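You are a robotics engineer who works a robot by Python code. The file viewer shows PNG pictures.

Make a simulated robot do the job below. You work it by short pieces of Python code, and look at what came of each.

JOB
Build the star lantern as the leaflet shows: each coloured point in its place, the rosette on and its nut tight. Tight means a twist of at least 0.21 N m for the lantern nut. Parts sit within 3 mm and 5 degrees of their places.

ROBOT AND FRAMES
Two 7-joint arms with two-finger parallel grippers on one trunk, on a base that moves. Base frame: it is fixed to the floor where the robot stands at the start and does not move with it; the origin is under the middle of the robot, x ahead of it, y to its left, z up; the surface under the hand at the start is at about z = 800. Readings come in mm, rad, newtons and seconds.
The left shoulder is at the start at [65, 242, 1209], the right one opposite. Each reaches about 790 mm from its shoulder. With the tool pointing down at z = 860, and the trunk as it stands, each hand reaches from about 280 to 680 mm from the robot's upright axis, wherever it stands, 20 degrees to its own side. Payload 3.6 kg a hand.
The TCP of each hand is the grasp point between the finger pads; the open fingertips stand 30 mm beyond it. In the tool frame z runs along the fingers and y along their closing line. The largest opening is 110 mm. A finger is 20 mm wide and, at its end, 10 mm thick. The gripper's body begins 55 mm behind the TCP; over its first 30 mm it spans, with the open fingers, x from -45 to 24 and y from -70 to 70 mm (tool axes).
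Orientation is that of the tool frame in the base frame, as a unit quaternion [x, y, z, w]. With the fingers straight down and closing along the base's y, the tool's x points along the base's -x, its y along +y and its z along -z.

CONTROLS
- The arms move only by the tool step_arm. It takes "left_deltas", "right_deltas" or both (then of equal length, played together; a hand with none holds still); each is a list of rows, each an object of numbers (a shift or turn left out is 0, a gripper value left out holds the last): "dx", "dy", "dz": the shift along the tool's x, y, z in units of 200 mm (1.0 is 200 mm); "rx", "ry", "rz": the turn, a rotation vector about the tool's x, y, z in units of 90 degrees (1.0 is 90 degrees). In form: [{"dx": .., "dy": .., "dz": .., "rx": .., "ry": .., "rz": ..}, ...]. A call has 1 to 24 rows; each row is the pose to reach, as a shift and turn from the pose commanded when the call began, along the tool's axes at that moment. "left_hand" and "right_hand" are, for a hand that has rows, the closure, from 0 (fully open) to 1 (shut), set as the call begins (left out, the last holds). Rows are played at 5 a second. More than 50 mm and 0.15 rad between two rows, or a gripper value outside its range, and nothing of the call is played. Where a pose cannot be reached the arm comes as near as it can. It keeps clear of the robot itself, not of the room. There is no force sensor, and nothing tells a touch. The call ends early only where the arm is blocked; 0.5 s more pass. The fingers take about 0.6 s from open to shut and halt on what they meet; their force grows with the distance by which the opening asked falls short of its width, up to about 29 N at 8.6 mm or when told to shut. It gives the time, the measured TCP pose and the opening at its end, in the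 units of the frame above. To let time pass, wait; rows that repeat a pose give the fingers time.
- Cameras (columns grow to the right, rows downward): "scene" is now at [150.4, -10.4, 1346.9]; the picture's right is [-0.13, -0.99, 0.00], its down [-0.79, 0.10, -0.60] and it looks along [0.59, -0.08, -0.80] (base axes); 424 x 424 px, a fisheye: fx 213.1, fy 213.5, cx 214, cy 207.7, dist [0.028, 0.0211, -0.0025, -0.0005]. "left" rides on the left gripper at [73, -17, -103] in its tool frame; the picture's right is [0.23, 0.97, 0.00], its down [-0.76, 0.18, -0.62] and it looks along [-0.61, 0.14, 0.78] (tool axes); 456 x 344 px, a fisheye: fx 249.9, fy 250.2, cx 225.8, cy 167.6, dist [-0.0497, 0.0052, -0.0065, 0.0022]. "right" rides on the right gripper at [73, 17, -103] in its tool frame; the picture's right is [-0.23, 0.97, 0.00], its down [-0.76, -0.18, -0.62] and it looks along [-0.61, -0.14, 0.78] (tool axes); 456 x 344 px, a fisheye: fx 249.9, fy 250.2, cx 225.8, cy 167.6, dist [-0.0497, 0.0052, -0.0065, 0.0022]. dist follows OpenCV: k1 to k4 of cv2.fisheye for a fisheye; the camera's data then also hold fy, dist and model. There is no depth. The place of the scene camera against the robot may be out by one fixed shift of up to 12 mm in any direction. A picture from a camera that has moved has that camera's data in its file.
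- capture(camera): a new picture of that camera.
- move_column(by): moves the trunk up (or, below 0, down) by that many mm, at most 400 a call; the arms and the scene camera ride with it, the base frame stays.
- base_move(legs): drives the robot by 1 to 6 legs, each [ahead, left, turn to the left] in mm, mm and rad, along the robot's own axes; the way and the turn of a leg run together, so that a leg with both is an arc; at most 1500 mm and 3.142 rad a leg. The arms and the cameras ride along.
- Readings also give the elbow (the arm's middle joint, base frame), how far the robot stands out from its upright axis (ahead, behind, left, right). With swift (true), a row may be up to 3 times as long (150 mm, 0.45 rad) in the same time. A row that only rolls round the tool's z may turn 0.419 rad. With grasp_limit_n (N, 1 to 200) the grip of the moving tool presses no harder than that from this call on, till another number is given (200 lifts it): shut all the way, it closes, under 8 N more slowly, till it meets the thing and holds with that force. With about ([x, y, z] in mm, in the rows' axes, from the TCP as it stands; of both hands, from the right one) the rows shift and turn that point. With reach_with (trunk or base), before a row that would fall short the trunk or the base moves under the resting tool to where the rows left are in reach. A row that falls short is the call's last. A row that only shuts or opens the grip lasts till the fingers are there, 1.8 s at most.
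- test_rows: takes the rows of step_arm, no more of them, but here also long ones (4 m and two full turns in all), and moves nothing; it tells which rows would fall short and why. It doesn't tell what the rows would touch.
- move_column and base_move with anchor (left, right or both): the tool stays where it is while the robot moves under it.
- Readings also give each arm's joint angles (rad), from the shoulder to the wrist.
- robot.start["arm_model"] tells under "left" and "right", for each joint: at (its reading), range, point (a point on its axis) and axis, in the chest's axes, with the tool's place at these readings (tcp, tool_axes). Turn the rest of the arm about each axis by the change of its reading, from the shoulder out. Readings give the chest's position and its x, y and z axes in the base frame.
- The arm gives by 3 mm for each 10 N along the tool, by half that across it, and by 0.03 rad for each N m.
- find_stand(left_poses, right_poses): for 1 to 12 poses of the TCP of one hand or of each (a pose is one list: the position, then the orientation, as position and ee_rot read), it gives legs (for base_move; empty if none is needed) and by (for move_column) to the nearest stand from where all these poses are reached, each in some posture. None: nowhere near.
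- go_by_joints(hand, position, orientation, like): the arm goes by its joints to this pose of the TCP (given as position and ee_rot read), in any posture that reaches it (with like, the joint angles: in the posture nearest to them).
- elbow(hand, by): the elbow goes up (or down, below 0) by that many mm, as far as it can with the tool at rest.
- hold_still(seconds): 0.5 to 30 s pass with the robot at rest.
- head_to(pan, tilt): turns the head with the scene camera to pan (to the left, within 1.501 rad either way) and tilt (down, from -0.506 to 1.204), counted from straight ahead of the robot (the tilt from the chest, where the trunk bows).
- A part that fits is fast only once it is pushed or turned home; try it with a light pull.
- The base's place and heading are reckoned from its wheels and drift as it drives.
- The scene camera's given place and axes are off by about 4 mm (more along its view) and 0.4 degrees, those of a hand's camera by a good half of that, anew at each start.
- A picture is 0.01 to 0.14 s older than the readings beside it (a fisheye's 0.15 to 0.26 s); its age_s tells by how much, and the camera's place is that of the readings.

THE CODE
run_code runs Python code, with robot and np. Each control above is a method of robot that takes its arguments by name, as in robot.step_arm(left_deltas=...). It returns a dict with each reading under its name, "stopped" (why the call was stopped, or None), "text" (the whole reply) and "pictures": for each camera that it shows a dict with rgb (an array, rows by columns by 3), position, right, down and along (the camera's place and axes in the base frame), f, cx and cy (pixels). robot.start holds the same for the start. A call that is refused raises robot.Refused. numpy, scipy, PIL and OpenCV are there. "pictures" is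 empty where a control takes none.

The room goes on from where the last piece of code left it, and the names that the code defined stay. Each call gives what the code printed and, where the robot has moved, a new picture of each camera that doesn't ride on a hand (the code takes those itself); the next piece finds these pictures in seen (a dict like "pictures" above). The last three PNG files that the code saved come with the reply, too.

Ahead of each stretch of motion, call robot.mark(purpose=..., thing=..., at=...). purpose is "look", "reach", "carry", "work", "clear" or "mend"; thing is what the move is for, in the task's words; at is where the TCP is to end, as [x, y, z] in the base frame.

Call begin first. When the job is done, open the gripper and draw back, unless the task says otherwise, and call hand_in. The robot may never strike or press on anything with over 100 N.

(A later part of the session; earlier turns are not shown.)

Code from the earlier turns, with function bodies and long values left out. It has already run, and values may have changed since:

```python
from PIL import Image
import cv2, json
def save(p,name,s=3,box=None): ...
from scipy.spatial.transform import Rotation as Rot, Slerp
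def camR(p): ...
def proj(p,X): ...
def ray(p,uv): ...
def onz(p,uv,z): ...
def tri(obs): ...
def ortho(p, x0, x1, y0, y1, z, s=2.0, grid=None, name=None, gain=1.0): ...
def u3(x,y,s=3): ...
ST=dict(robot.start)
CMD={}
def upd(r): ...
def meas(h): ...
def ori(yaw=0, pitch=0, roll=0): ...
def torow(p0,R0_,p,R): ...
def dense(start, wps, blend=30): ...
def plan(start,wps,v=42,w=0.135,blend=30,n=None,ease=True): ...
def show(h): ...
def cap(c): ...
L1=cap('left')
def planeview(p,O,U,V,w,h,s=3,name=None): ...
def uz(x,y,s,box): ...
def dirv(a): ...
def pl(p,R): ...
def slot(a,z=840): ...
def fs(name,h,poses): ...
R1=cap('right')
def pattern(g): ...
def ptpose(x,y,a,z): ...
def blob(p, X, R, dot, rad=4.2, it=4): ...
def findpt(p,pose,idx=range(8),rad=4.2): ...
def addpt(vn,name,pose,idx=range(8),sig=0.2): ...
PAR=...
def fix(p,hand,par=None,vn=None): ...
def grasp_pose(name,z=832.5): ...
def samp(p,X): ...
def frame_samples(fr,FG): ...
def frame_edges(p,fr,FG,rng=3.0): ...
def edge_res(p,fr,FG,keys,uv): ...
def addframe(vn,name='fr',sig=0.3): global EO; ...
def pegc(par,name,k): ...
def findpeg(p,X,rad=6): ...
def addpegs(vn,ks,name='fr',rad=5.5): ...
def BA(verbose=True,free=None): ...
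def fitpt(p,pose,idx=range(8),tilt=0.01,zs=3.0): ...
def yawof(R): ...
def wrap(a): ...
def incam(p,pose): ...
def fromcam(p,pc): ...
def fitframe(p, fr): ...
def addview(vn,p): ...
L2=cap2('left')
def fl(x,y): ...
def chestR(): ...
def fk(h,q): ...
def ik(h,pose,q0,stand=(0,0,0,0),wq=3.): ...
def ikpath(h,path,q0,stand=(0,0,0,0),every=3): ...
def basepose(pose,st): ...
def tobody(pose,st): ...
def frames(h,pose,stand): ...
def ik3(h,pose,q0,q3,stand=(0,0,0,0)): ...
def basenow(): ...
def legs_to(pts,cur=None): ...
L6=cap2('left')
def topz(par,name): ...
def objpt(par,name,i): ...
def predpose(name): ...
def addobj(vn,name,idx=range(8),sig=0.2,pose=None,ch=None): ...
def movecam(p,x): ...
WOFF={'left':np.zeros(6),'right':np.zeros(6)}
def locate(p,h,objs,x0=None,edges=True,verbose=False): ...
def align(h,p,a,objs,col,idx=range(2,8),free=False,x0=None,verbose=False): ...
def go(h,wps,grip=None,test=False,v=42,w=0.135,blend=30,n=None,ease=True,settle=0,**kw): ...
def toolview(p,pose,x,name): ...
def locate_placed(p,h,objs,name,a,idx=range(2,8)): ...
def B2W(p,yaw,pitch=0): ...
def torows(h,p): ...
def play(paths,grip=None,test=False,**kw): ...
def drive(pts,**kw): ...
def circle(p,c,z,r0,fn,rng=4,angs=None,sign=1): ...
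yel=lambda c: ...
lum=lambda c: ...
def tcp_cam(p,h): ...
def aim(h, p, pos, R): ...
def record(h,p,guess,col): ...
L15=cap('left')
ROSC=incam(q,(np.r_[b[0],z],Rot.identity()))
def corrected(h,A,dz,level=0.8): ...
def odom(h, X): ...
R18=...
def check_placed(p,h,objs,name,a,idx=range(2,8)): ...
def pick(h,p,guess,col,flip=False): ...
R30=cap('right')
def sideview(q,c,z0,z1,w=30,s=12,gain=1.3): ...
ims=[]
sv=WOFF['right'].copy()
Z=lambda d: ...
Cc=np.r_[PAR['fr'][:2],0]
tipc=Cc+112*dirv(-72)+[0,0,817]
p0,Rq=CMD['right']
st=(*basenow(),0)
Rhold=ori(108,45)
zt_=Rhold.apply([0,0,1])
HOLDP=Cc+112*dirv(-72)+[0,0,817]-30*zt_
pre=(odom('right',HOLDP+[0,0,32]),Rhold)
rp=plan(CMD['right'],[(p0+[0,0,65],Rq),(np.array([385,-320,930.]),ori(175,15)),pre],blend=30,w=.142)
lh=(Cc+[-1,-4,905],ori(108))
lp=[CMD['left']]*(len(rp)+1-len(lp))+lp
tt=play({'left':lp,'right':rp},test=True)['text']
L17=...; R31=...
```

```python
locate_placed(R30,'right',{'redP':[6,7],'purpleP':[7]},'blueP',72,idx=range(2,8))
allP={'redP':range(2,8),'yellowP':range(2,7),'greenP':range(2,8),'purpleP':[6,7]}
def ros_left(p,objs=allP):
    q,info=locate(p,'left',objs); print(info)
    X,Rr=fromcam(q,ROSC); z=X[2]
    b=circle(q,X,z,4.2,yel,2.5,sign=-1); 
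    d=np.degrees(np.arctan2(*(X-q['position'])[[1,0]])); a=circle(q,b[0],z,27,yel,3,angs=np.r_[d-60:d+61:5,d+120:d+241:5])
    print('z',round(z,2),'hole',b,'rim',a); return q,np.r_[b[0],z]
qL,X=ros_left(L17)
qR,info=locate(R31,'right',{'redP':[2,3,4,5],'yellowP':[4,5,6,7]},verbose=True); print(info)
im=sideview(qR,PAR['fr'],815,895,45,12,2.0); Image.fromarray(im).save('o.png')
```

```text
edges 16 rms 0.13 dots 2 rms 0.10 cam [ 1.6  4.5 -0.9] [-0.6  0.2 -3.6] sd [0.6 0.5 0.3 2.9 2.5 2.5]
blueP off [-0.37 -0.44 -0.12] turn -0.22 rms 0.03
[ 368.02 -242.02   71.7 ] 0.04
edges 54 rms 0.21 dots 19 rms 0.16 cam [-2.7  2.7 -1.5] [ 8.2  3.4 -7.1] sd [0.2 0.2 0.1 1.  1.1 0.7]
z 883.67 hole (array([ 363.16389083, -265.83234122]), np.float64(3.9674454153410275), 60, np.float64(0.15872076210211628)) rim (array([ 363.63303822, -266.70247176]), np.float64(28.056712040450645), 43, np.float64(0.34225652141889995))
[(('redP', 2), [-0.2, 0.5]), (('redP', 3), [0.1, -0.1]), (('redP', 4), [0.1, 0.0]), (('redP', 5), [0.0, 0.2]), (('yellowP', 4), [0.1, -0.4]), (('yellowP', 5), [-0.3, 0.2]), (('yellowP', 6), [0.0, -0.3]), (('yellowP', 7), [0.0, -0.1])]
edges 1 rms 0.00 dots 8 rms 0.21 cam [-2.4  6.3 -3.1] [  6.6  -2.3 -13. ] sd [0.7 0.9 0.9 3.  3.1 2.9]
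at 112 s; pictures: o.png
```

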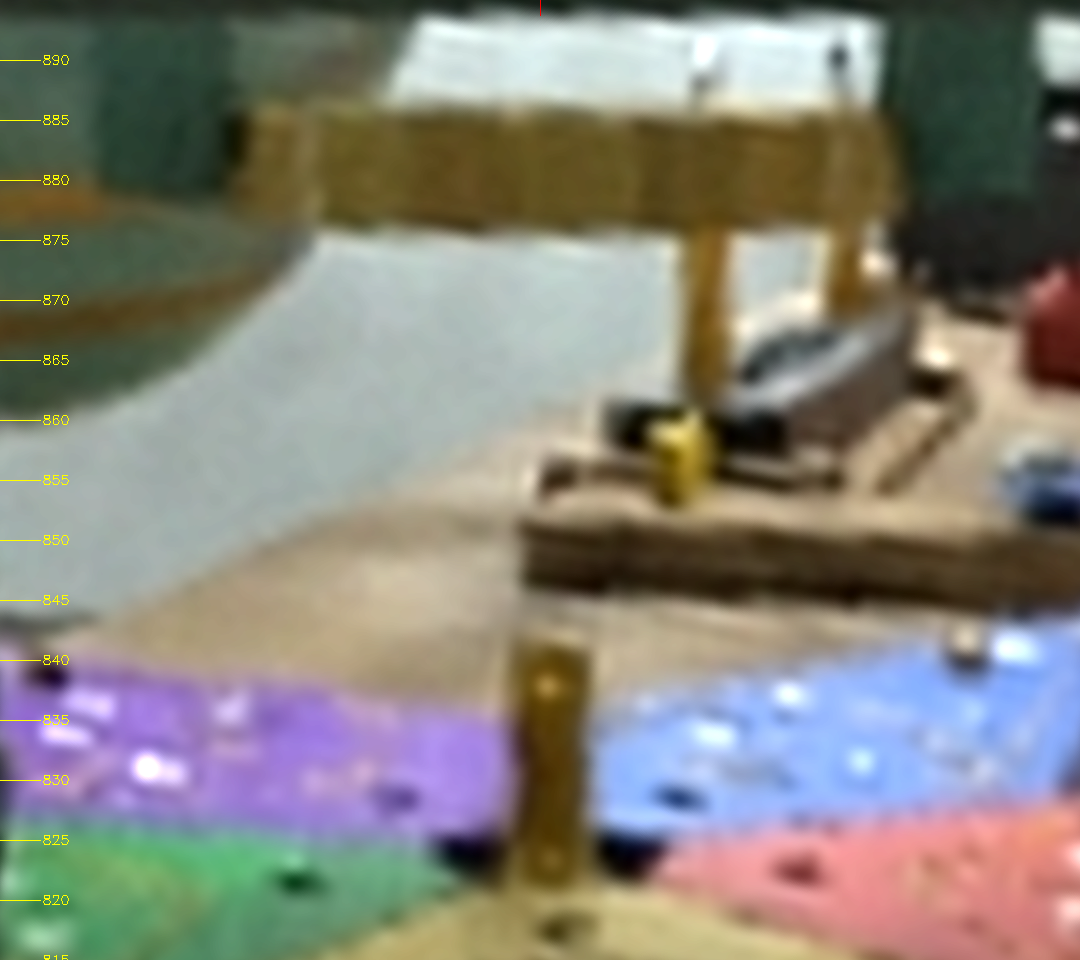

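```python
ROSuv=proj(qL,X); X=onz(qL,ROSuv,885.6); ROSC=incam(qL,(X,Rot.identity())); print(X)
def move_to_axis(h,X,dz,frac=1.0,Rfix=None):
    p,R=CMD[h]; d=np.r_[PAR['fr'][:2]-X[:2],0]*frac; print('shift',d.round(2))
    if Rfix is None: return (p+d+[0,0,dz],R)
    m=X-WOFF[h][:3]; return (m+Rfix.apply(p-m)+d+[0,0,dz],Rfix*R)
nz=fromcam(qL,incam(fix(L15,'L'),(np.zeros(3),Rot.identity())))[1].apply([0,0,1]); print('tilt',np.degrees(nz[:2]))
t=move_to_axis('left',X,-(876.6-845),Rfix=Rot.from_rotvec(0.6*np.array([nz[1],-nz[0],0])))
go('left',[(t[0]+[0,0,12],t[1]),t],v=12,blend=8,settle=2); show('left')
L18=cap('left'); R32=cap('right')
qL,X=ros_left(L18); print('offset',(X[:2]-PAR['fr'][:2]).round(2))
Image.fromarray(sideview(movecam(fix(R32,'R'),WOFF['right']),PAR['fr'],815,865,45,14,2.0)).save('o.png'); save(L18,'l.png',3)
```

```text
[ 363.74948862 -266.79363332  885.6       ]
tilt [ 0.01395677 -0.12187599]
shift [-2.22  4.23  0.  ]
left pos [ 360.1 -264.7  877.6] err [ 1.8 -2.4  4.2] rot err deg [-0.52  0.16  0.14] w 53.8 q [1.386, -0.145, -1.684, 1.344, -2.388, 1.719, 0.29] elb [471.7, -2.4, 1113.2] chest [120.5, 16.0, 1212.0] t 113.0
edges 51 rms 0.19 dots 19 rms 0.17 cam [-1.4  2.3 -1.2] [ 2.7  1.3 -9.3] sd [0.2 0.1 0.1 0.9 0.9 0.6]
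z 853.48 hole (array([ 361.30406362, -262.14487623]), np.float64(4.0653363193402505), 60, np.float64(0.1058651348110844)) rim (array([ 362.08016755, -263.34945734]), np.float64(27.739606340284304), 43, np.float64(0.30555316893947904))
offset [-0.22  0.42]
at 113 s; pictures: scene, o.png, l.png
```

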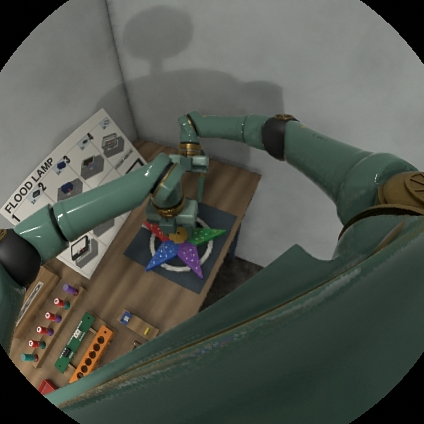

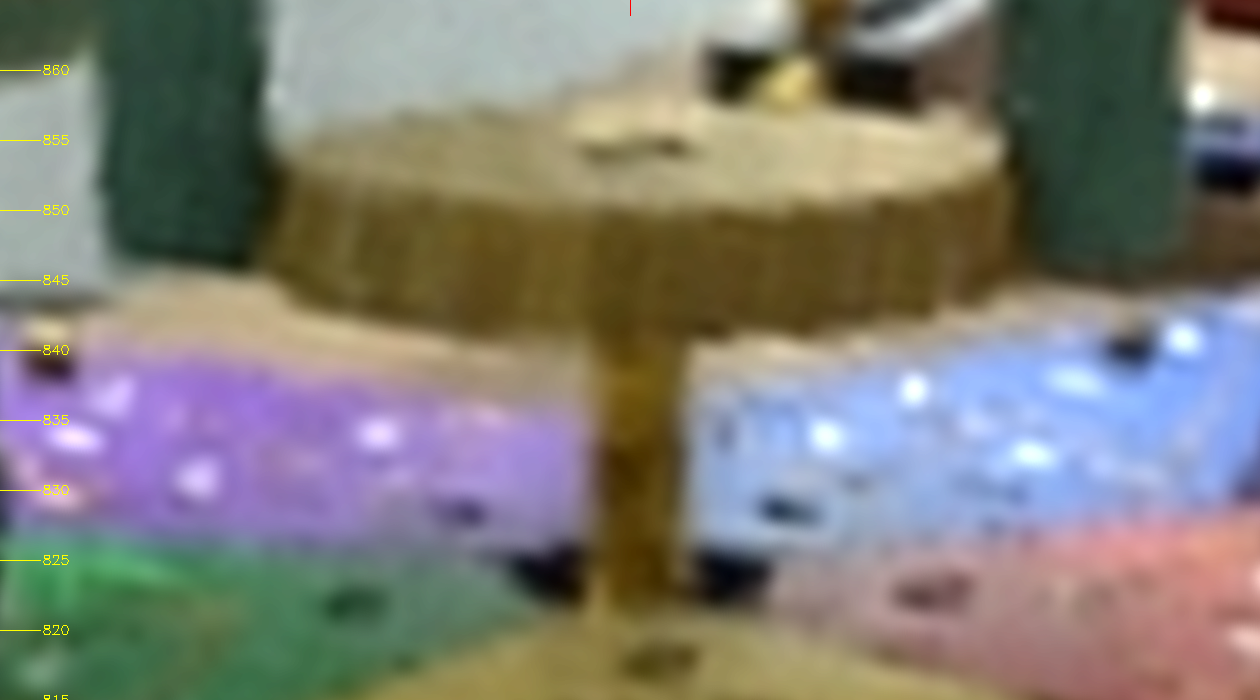

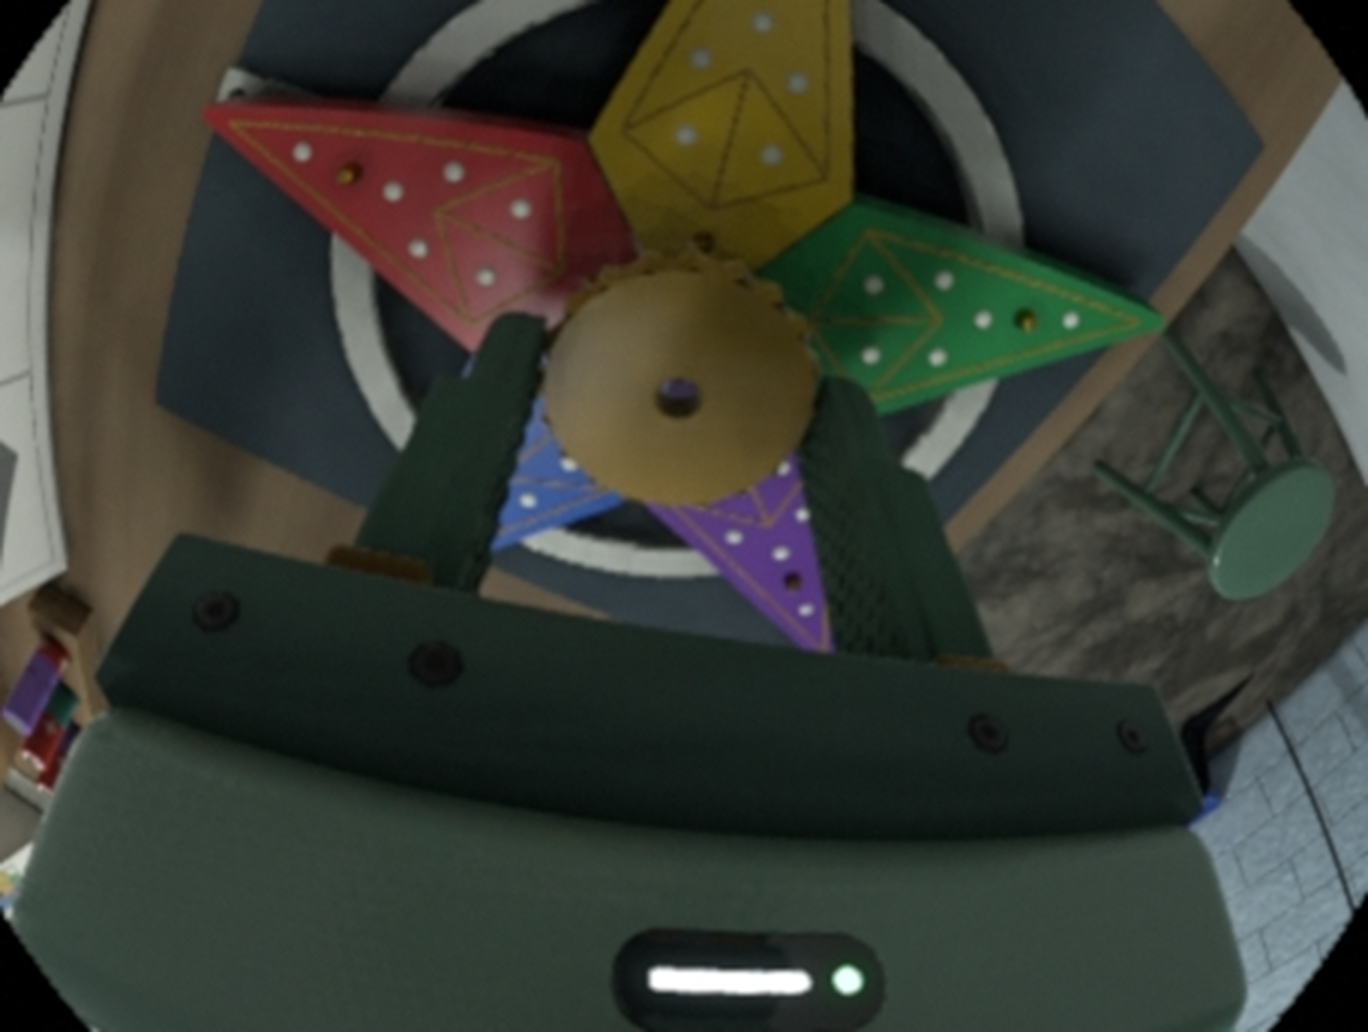

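```python
t=move_to_axis('left',X,-9,0.4)
go('left',[t],v=3.5,settle=1); show('left')
L19=cap('left'); R33=cap('right'); qL,X=ros_left(L19); print('offset',(X[:2]-PAR['fr'][:2]).round(2))
Image.fromarray(sideview(movecam(fix(R33,'R'),WOFF['right']),PAR['fr'],815,865,45,14,2.0)).save('o.png'); save(L19,'l.png',8,(170,75,285,180))
```

```text
shift [ 0.09 -0.17  0.  ]
left pos [ 360.1 -265.3  868.4] err [ 1.7 -2.8  4. ] rot err deg [-0.52  0.16  0.14] w 53.8 q [1.368, -0.148, -1.691, 1.325, -2.393, 1.702, 0.286] elb [470.5, 0.6, 1109.4] chest [120.4, 16.1, 1212.0] t 114.1
edges 51 rms 0.17 dots 19 rms 0.17 cam [-1.   2.4  1. ] [ 4.7  0.9 -9.6] sd [0.2 0.1 0.1 0.8 0.9 0.6]
z 845.44 hole (array([ 362.05704519, -263.08117004]), np.float64(5.014844202150093), 26, np.float64(0.06886895013044159)) rim (array([ 362.52244022, -263.3434399 ]), np.float64(27.4955444877929), 46, np.float64(0.30403142276070305))
offset [ 0.53 -0.52]
at 114 s; pictures: scene, o.png, l.png
```

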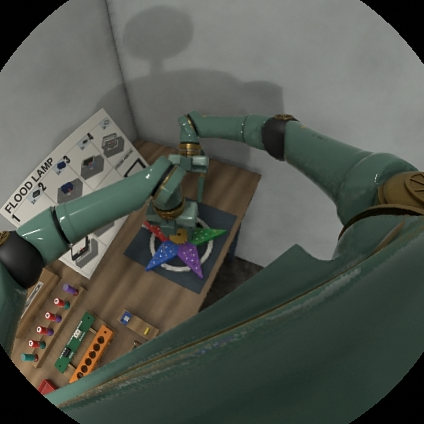

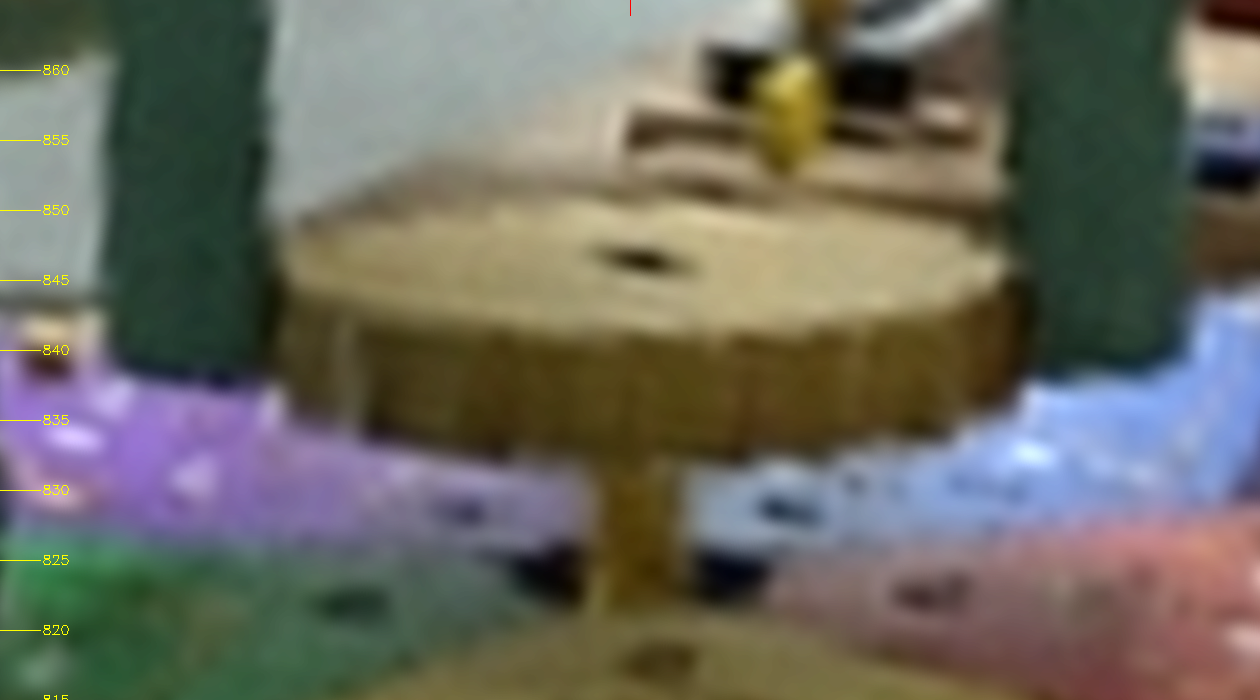

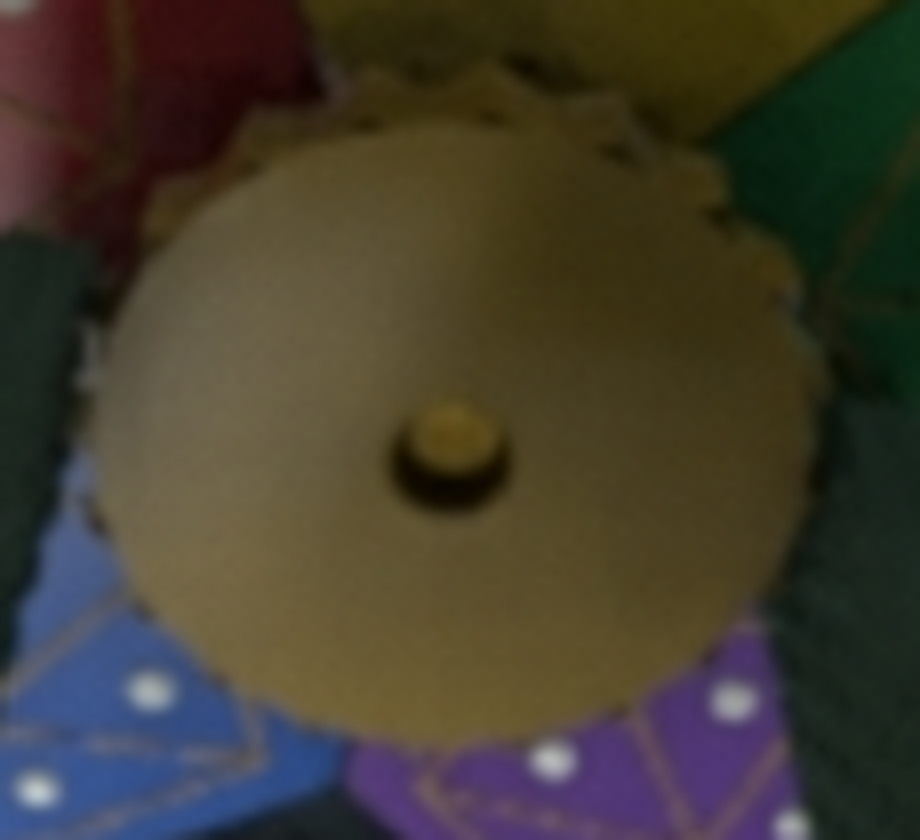

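```python
p0,Rq=CMD['left']
go('left',[(p0+[-.15,.1,-13.2],Rq)],v=5); show('left')
robot.mark(purpose='clear',thing='rosette',at=(CMD['left'][0]+[0,0,70]).tolist())
go('left',[CMD['left']],grip=0.38,n=1)
L20=cap('left'); R34=cap('right')
Image.fromarray(sideview(movecam(fix(R34,'R'),WOFF['right']),PAR['fr'],815,865,45,14,2.0)).save('o.png'); save(L20,'l.png',3)
# nut surroundings from the earlier pictures
for n,a,b in[('stand top front-left',fl(143,608),uz(402,345,10,(0,0))),('stand top back-left',fl(38,600),uz(515,565,10,(0,0))),('orange front-left top',fl(120,462),uz(200,858,10,(0,0)))]:
    print(n,tri([(fix(L2,'L'),a),(fix(L1,'L'),b)]))
Image.fromarray(L2['rgb'][::-1,::-1]).crop((0,115,110,300)).resize((770,1295),Image.LANCZOS).save('l2.png')
```

```text
left pos [ 359.7 -264.5  855.7] err [ 1.5 -2.1  4.5] rot err deg [-0.52  0.16  0.14] w 53.8 q [1.346, -0.154, -1.703, 1.3, -2.4, 1.679, 0.286] elb [468.7, -2.1, 1097.6] chest [120.3, 16.1, 1212.0] t 115.1
stand top front-left (array([629.93820038, 244.30137184, 878.49142012]), [array([0.43, 1.45]), array([ 0.86, -1.37])])
stand top back-left (array([699.39072536, 247.23941812, 883.34535213]), [array([0.31, 1.2 ]), array([ 0.59, -1.03])])
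orange front-left top (array([634.44592583, 244.8693179 , 958.1119871 ]), [array([0.3 , 2.66]), array([ 1.12, -2.64])])
at 116 s; pictures: scene, o.png, l.png, l2.png
```

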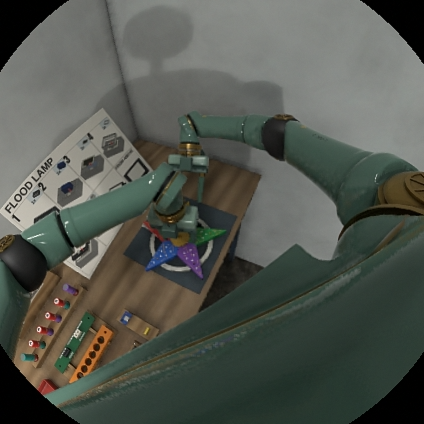

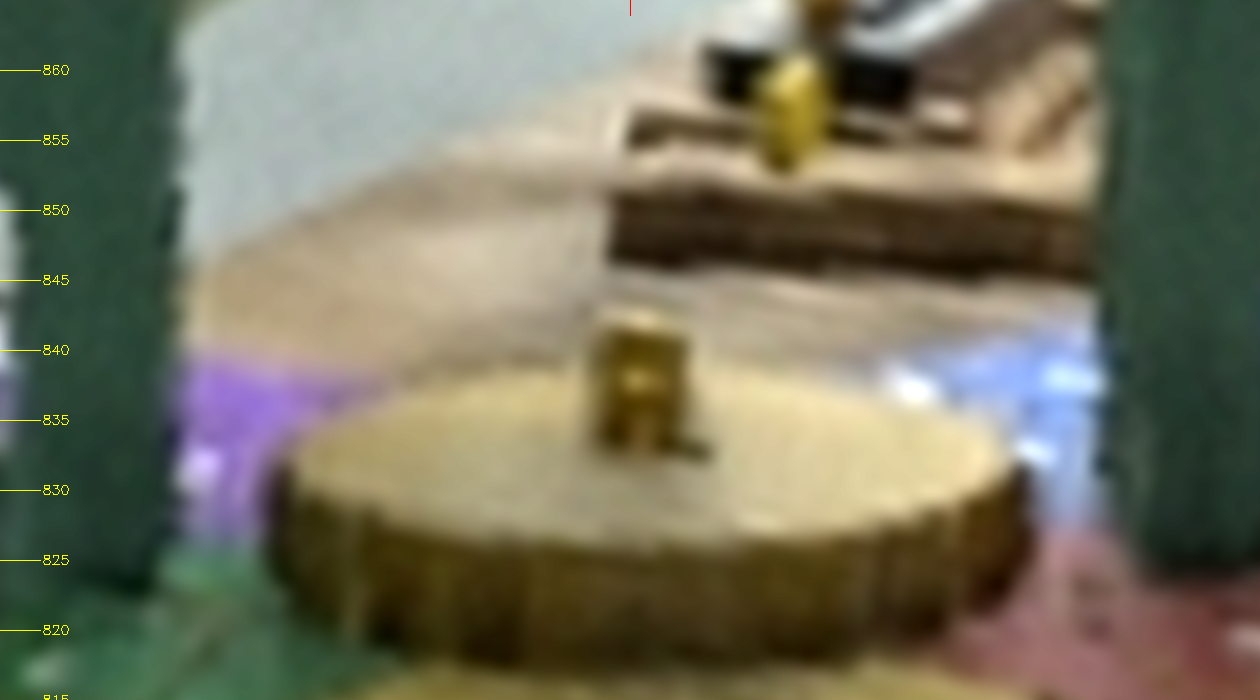

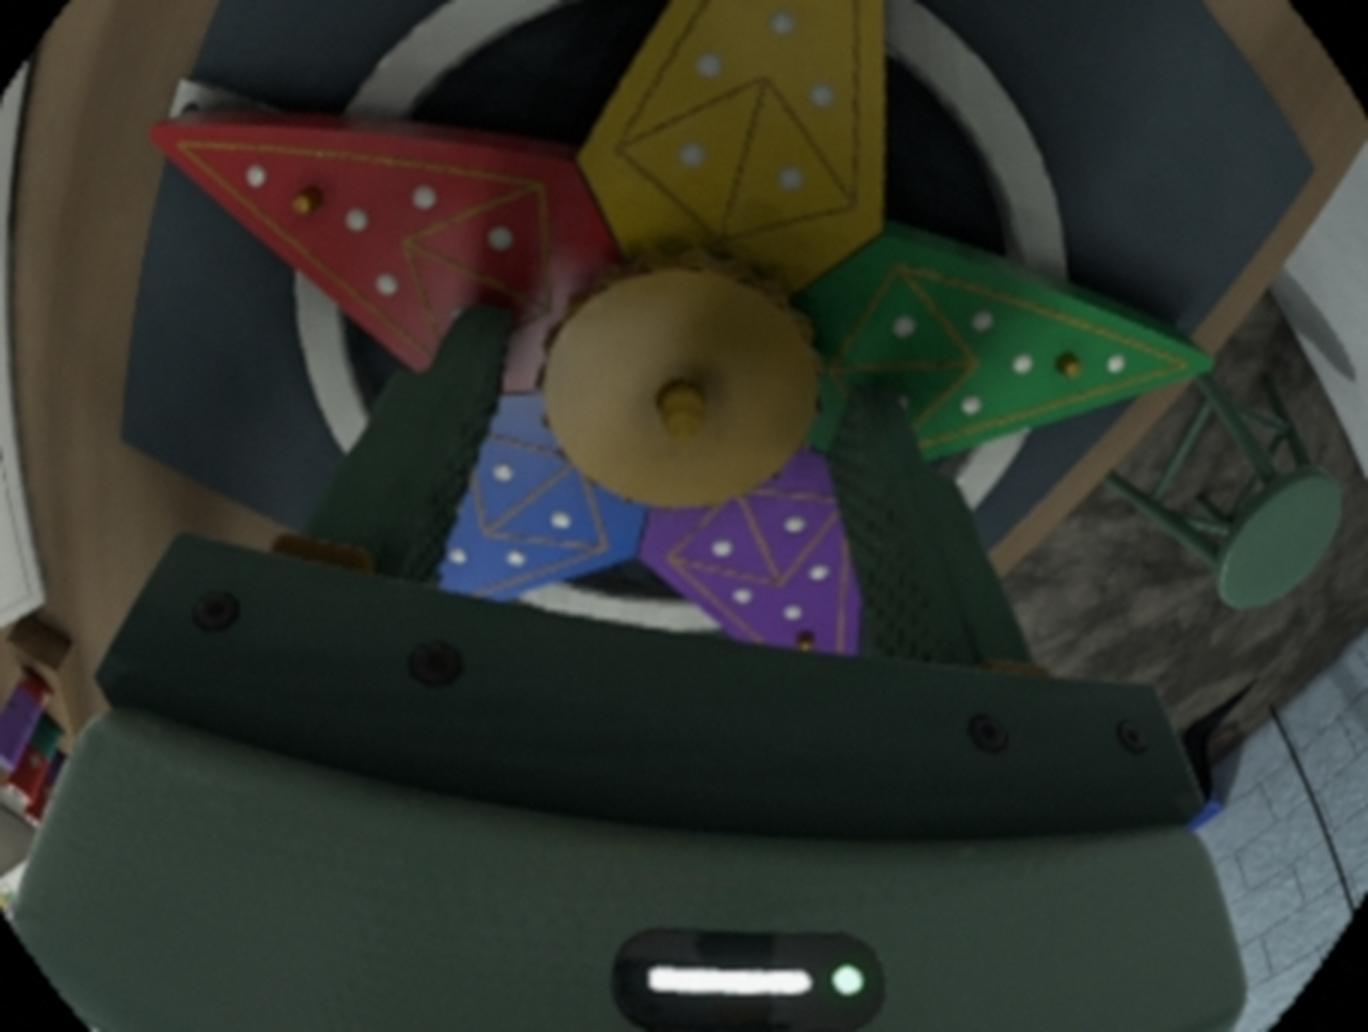

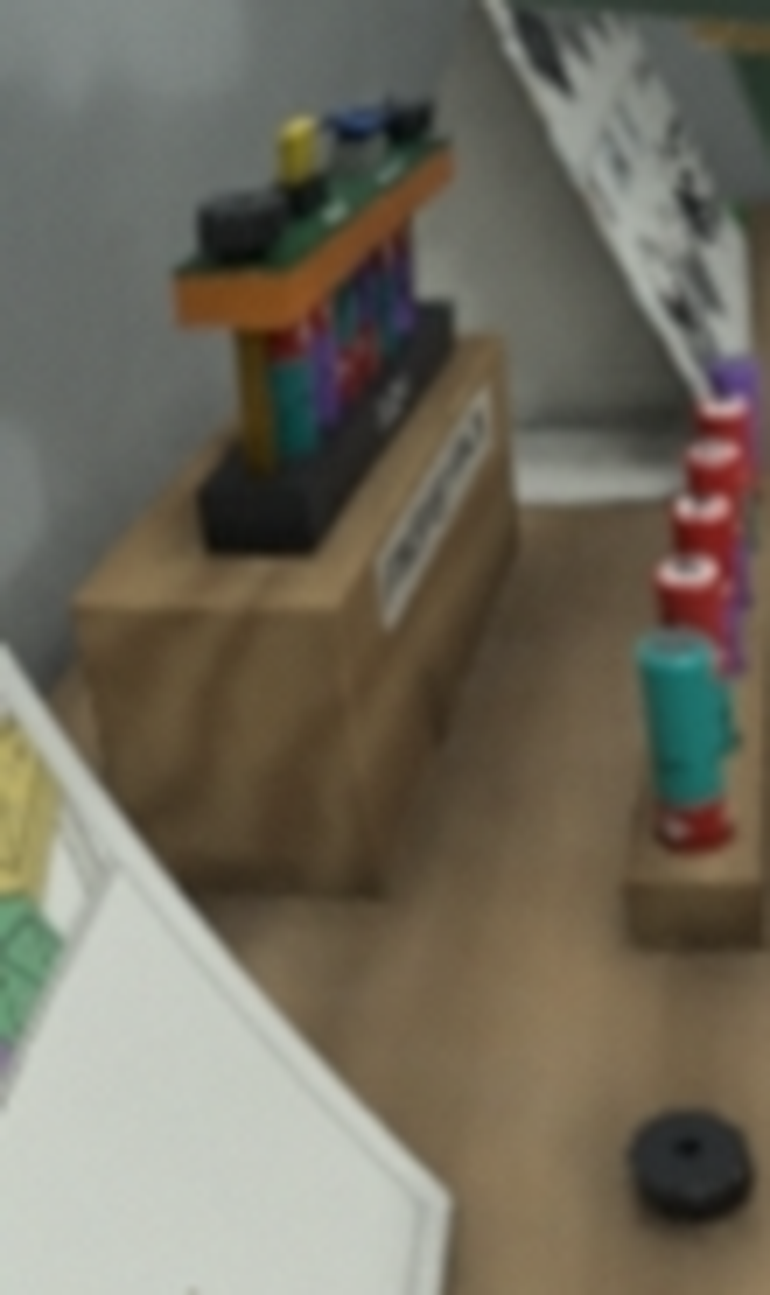

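```python
qR,info=locate(R34,'right',{'redP':[4,5,6],'yellowP':[2,3,4,5,6,7]},verbose=True); print(info)
qf=fix(R34,'R'); Tm=camR(qR)@np.linalg.inv(camR(qf)); tcpR=qR['position']+Tm@(tcp_cam(R34,'right')-qf['position']); RR=Rot.from_matrix(Tm)*R34['tcp'][1]
print('right tcp located',tcpR.round(1),'want',HOLDP.round(1),'rot diff',np.degrees((Rhold*RR.inv()).as_rotvec()).round(2))
im=cv2.resize(R34['rgb'],None,fx=4,fy=4,interpolation=cv2.INTER_LANCZOS4); im=np.clip(im*1.6,0,255).astype(np.uint8)
for X in [Cc+r_*dirv(-72)+s*dirv(18)+[0,0,z] for r_,s in((130,1.7),(130,-1.7),(39.6,28),(39.6,-28)) for z in(810.2,824.5)]:
    u=(proj(qR,X)+.5)*4; cv2.circle(im,(int(u[0]),int(u[1])),3,(0,255,255),-1)
Image.fromarray(im[::-1,::-1][700:1300,500:1400]).save('r.png')
CMD['left']=(tcp_cam(L20,'left'),CMD['left'][1]); l0,Lq=CMD['left']
look=(np.array([635,276,990.]),ori(6))
lp=plan(CMD['left'],[(l0+[0,0,70],Lq),(np.array([470,0,990.]),ori(80)),(np.array([545,265,1000.]),ori(15)),look],blend=45,v=42,w=.14)
full=lp+plan(look,[(np.array([730,276,960.]),ori(6)),(np.array([730,276,832.]),ori(6))])
print(len(lp),play({'left':full},test=True)['text'])
ikpath('left',full,ST['left_joint angles'],st,every=3)
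```

```text
[(('redP', 4), [-0.1, 0.0]), (('redP', 5), [-0.2, 0.1]), (('yellowP', 4), [-0.1, -0.3]), (('yellowP', 5), [0.1, -0.0]), (('yellowP', 6), [-0.2, -0.1]), (('yellowP', 7), [0.0, -0.0])]
edges 3 rms 0.05 dots 6 rms 0.13 cam [-0.9  4.9 -1.9] [ 3.8 -6.1 -4.8] sd [0.8 0.7 0.8 2.6 4.2 3.2]
right tcp located [ 402.4 -387.5  869.1] want [ 402.7 -389.3  838.2] rot diff [-0.06  0.22  0.16]
20 every row is in reach
0 [ 362. -264.  878.] [ 1.39 -0.14 -1.69  1.34 -2.38  1.72  0.28] err 0.0 elbow [ 472.    0. 1115.]
3 [ 393. -187.  945.] [ 1.54  0.14 -1.65  1.76 -2.31  1.82  0.21] err 0.0 elbow [ 534.   65. 1159.]
6 [438. -78. 971.] [ 1.63  0.52 -1.67  2.13 -2.25  1.8  -0.01] err 0.0 elbow [ 572.  177. 1187.]
9 [479.  31. 991.] [ 1.74  0.95 -1.73  2.36 -2.19  1.76 -0.47] err 0.0 elbow [ 561.  307. 1214.]
12 [505. 125. 995.] [ 1.84  1.33 -1.83  2.45 -2.19  1.77 -1.17] err 0.0 elbow [ 503.  413. 1216.]
15 [532. 219. 998.] [ 1.86  1.69 -1.81  2.41 -2.23  1.86 -2.01] err 0.0 elbow [ 418.  485. 1201.]
18 [617. 274. 992.] [ 1.81  1.69 -1.77  2.05 -2.19  1.82 -2.66] err 0.0 elbow [ 419.  484. 1203.]
21 [689. 276. 973.] [ 1.77  1.51 -1.8   1.73 -2.11  1.71 -2.79] err 0.0 elbow [ 464.  452. 1206.]
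24 [730. 276. 885.] [ 1.56  1.33 -1.84  1.43 -1.94  1.38 -2.78] err 0.0 elbow [ 501.  414. 1187.]
26 [730. 276. 832.] [ 1.43  1.25 -1.85  1.33 -1.86  1.21 -2.75] err 0.0 elbow [ 512.  397. 1168.]
at 116 s; pictures: scene, r.png
```

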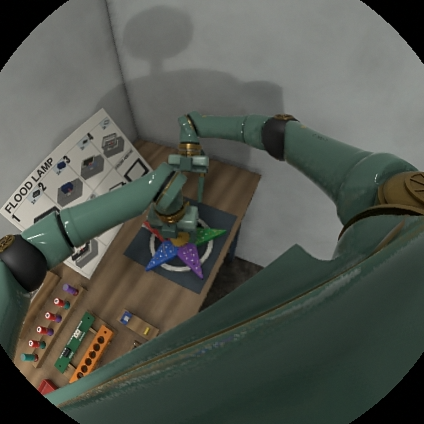

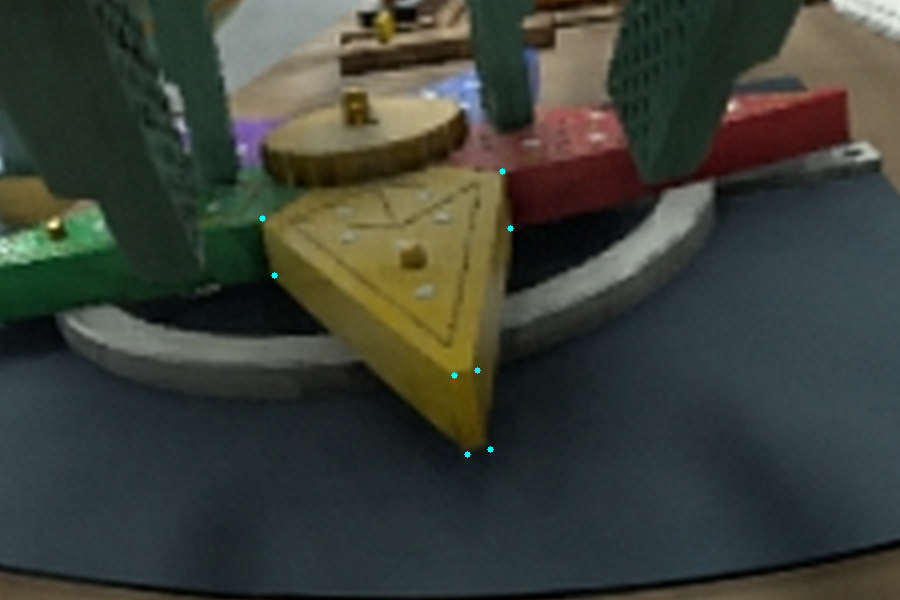

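```python
r0,Rq=CMD['right']; hp=(r0+HOLDP-tcpR,Rq)
rp=[CMD['right']]*8+plan(CMD['right'],[hp],v=5)
robot.mark(purpose='reach',thing='lantern nut',at=[730,277,832])
play({'left':lp+[lp[-1]]*2,'right':rp},grip={'right':0.65}); show('left'); show('right')
L21=cap('left'); R35=cap('right'); save(L21,'l.png',3)
Image.fromarray(R35['rgb'][::-1,::-1]).resize((1368,1032),Image.LANCZOS).save('r.png')
q=fix(L21,'L'); ortho(q,580,830,180,400,812,4,10,'o.png',1.3)
```

```text
left pos [630.2 276.7 983.9] err [-4.8  0.7 -6.1] rot err deg [-0.34 -0.02  0.31] w 67.8 q [1.756, 1.66, -1.737, 1.997, -2.164, 1.77, -2.698] elb [425.1, 483.5, 1202.0] chest [120.7, 15.6, 1209.8] t 120.9
right pos [ 402.5 -394.4  839.5] err [0.5 1.  0.2] rot err deg [0.03 0.13 0.19] w 38.9 q [1.246, 0.403, -1.443, 0.66, -1.868, 2.089, 0.192] elb [194.9, -423.5, 1083.2] chest [120.7, 15.6, 1209.8] t 120.9
at 121 s; pictures: scene, l.png, r.png, o.png
```

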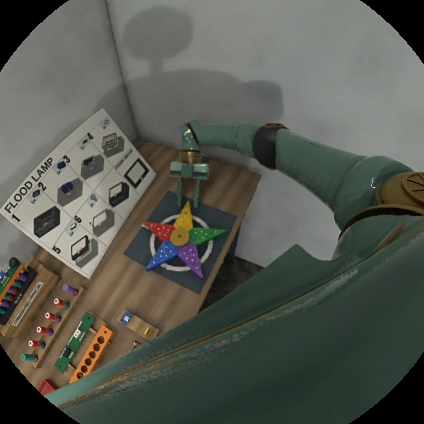

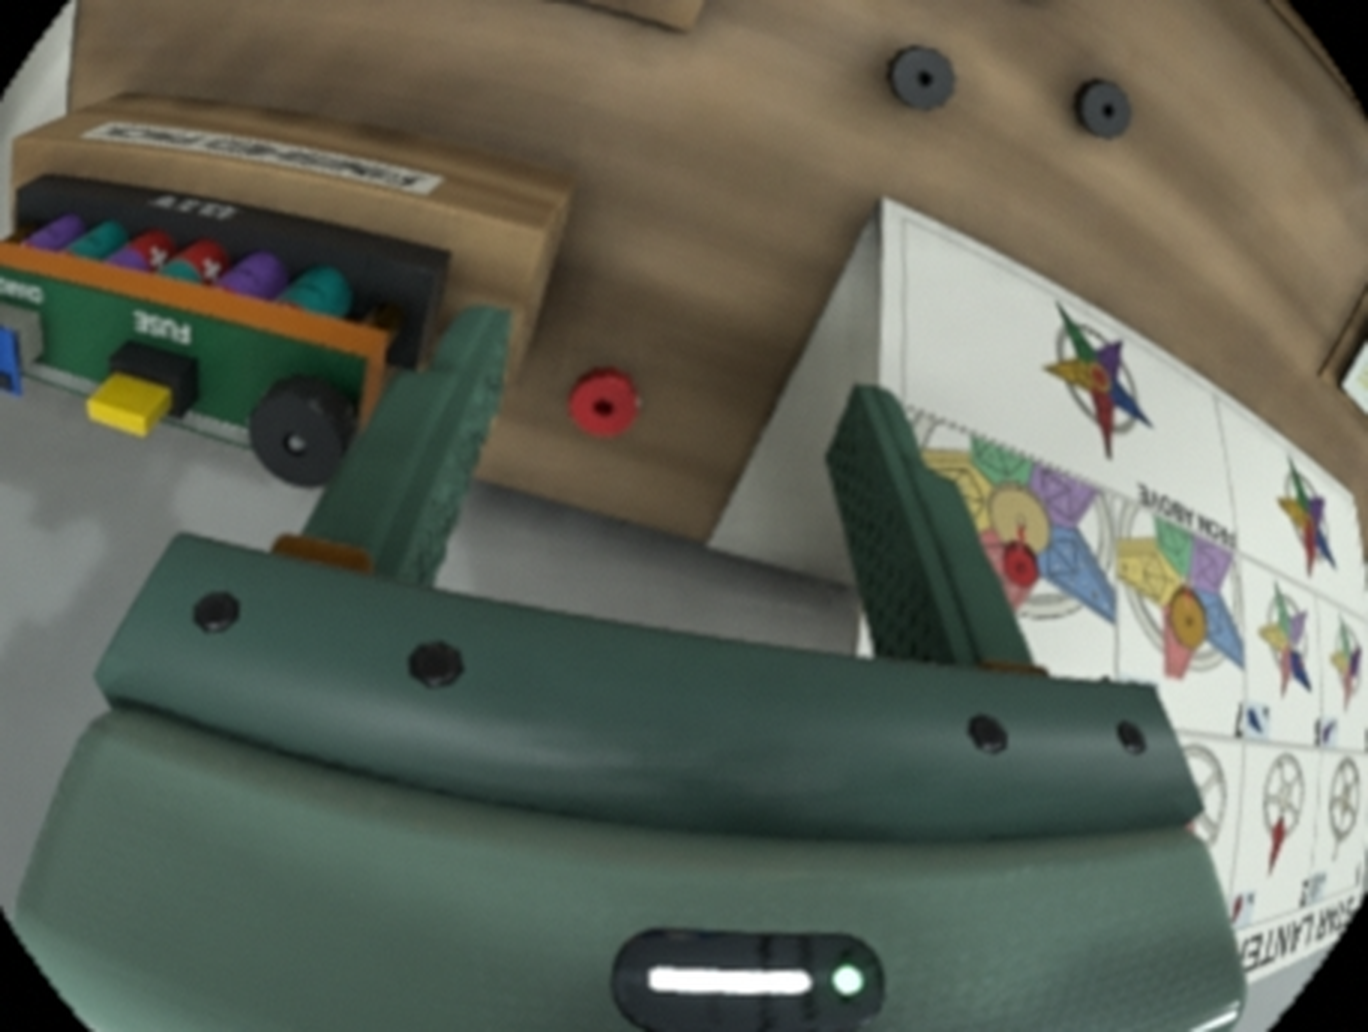

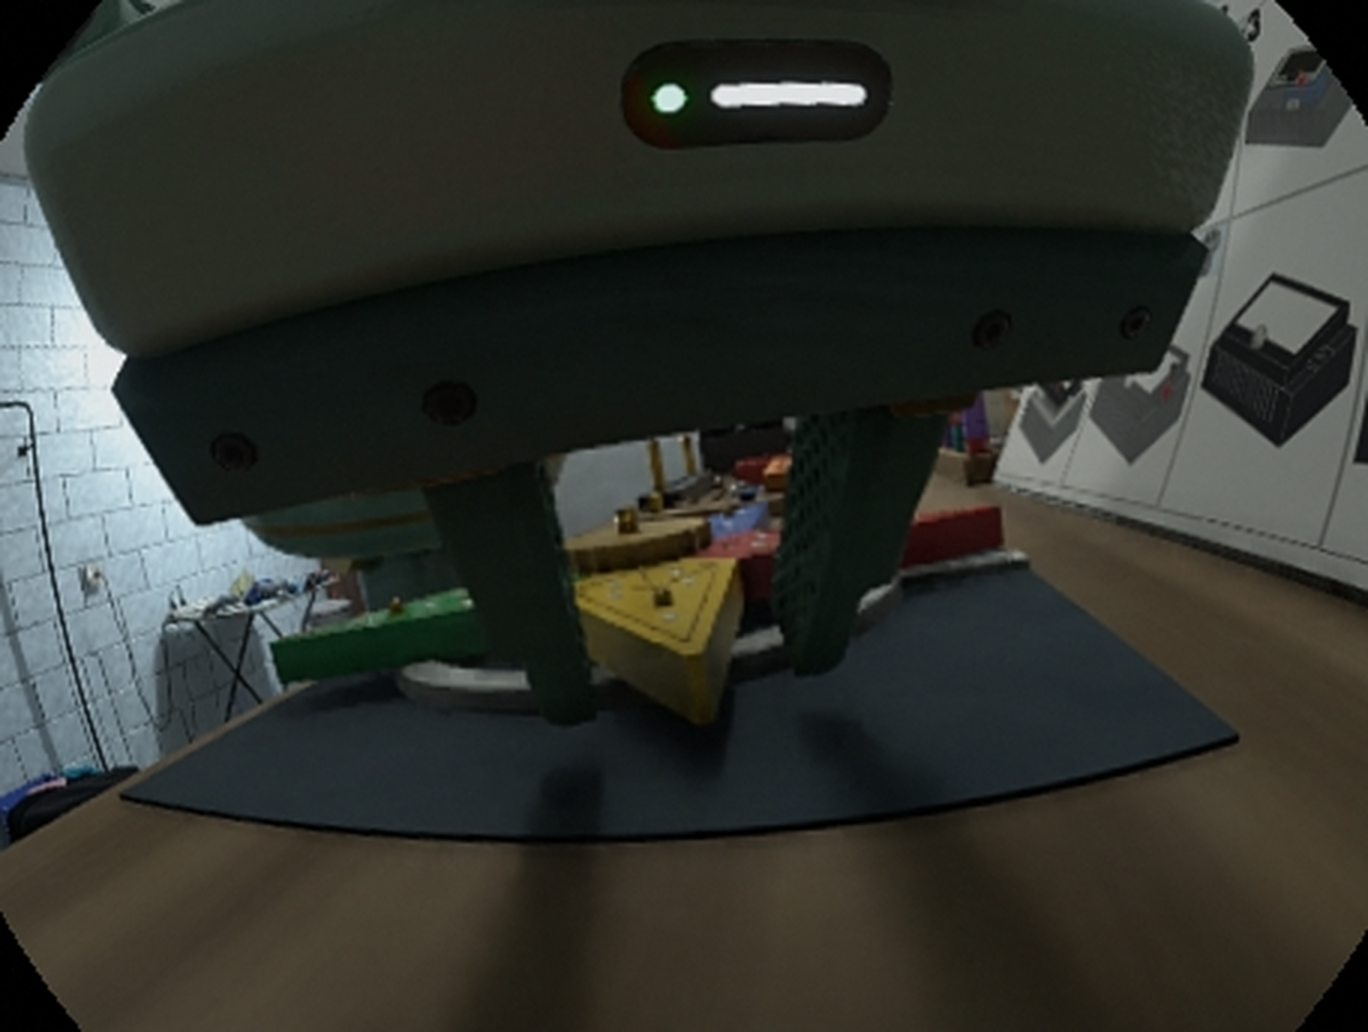

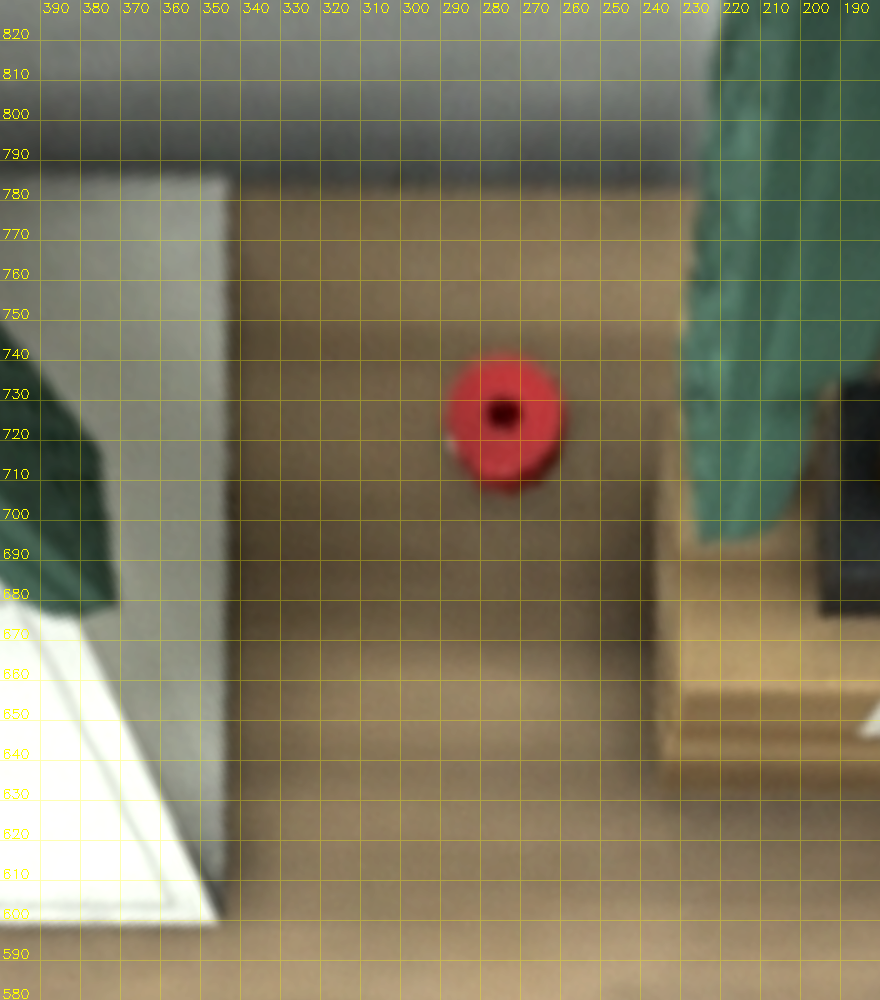

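```python
q=fix(L21,'L'); q1=fix(L1,'L'); q2=fix(L2,'L')
qq=movecam(q,[2,4,0,0,0,0])
print('orange top',tri([(qq,u3(383,345)),(q2,uz(273,265,7,(0,0))*[-1,-1]+[455,343-115])]))
print('orange top',tri([(qq,u3(383,345)),(q1,uz(200,858,10,(0,0)))]))
print('stand top',tri([(qq,u3(545,228)),(q1,uz(402,345,10,(0,0)))]), 'base',tri([(qq,u3(443,272)),(q1,uz(345,485,10,(0,0)))]))
for z in(945,950,955,960): print(z,onz(q,u3(383,345),z).round(0),onz(q,u3(350,440),z+8).round(0))
print('leaflet foot',onz(q,u3(884,199),803).round(0),'flap back',onz(q,u3(708,546),801).round(0))
d=ray(q,u3(860,640)); print('leaflet edge at y=348',(q['position']+d*(348-q['position'][1])/d[1]).round(0))
robot.mark(purpose='work',thing='star lantern, held steady at the yellow point',at=HOLDP.tolist())
go('right',[CMD['right']],grip=1,n=1,grasp_limit_n=12); show('right')
```

```text
orange top (array([645.82953323, 216.29157292, 948.85108746]), [array([-0.09,  1.12]), array([-0.36, -0.18])])
orange top (array([646.25870637, 225.7387052 , 956.42812893]), [array([ 9.48, 10.91]), array([-4.52, -2.22])])
stand top (array([635.4589217 , 239.30155985, 877.57947478]), [array([0.55, 0.77]), array([-0.37, -0.25])]) base (array([656.15682745, 220.0859622 , 890.28309143]), [array([5.25, 6.34]), array([-3.3 , -1.74])])
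945 [645. 211. 945.] [667. 208. 953.]
950 [642. 213. 950.] [663. 210. 958.]
955 [639. 214. 955.] [659. 211. 963.]
960 [636. 215. 960.] [655. 213. 968.]
leaflet foot [601. 349. 803.] flap back [794. 348. 801.]
leaflet edge at y=348 [687. 348. 954.]
right pos [ 403.  -395.8  840.8] err [ 1.  -0.4  1.5] rot err deg [-0.5   0.2   0.26] w 2.8 q [1.25, 0.408, -1.443, 0.67, -1.868, 2.086, 0.201] elb [190.6, -424.9, 1083.4] chest [120.6, 15.4, 1209.8] t 123.5
at 124 s; pictures: scene
```

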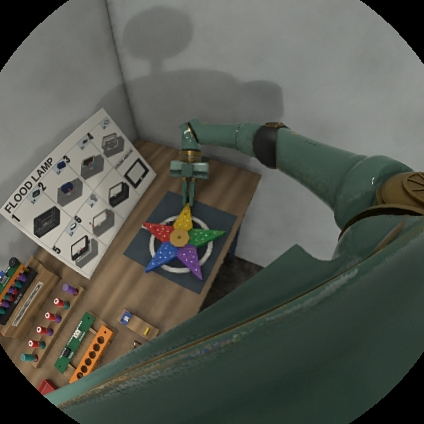

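```python
R36=cap('right'); P5=cap('scene')
Image.fromarray(R36['rgb'][::-1,::-1]).resize((1368,1032),Image.LANCZOS).save('r.png')
save(P5,'s.png',9,(120,165,250,300))
```

```text
at 124 s; pictures: r.png, s.png
```

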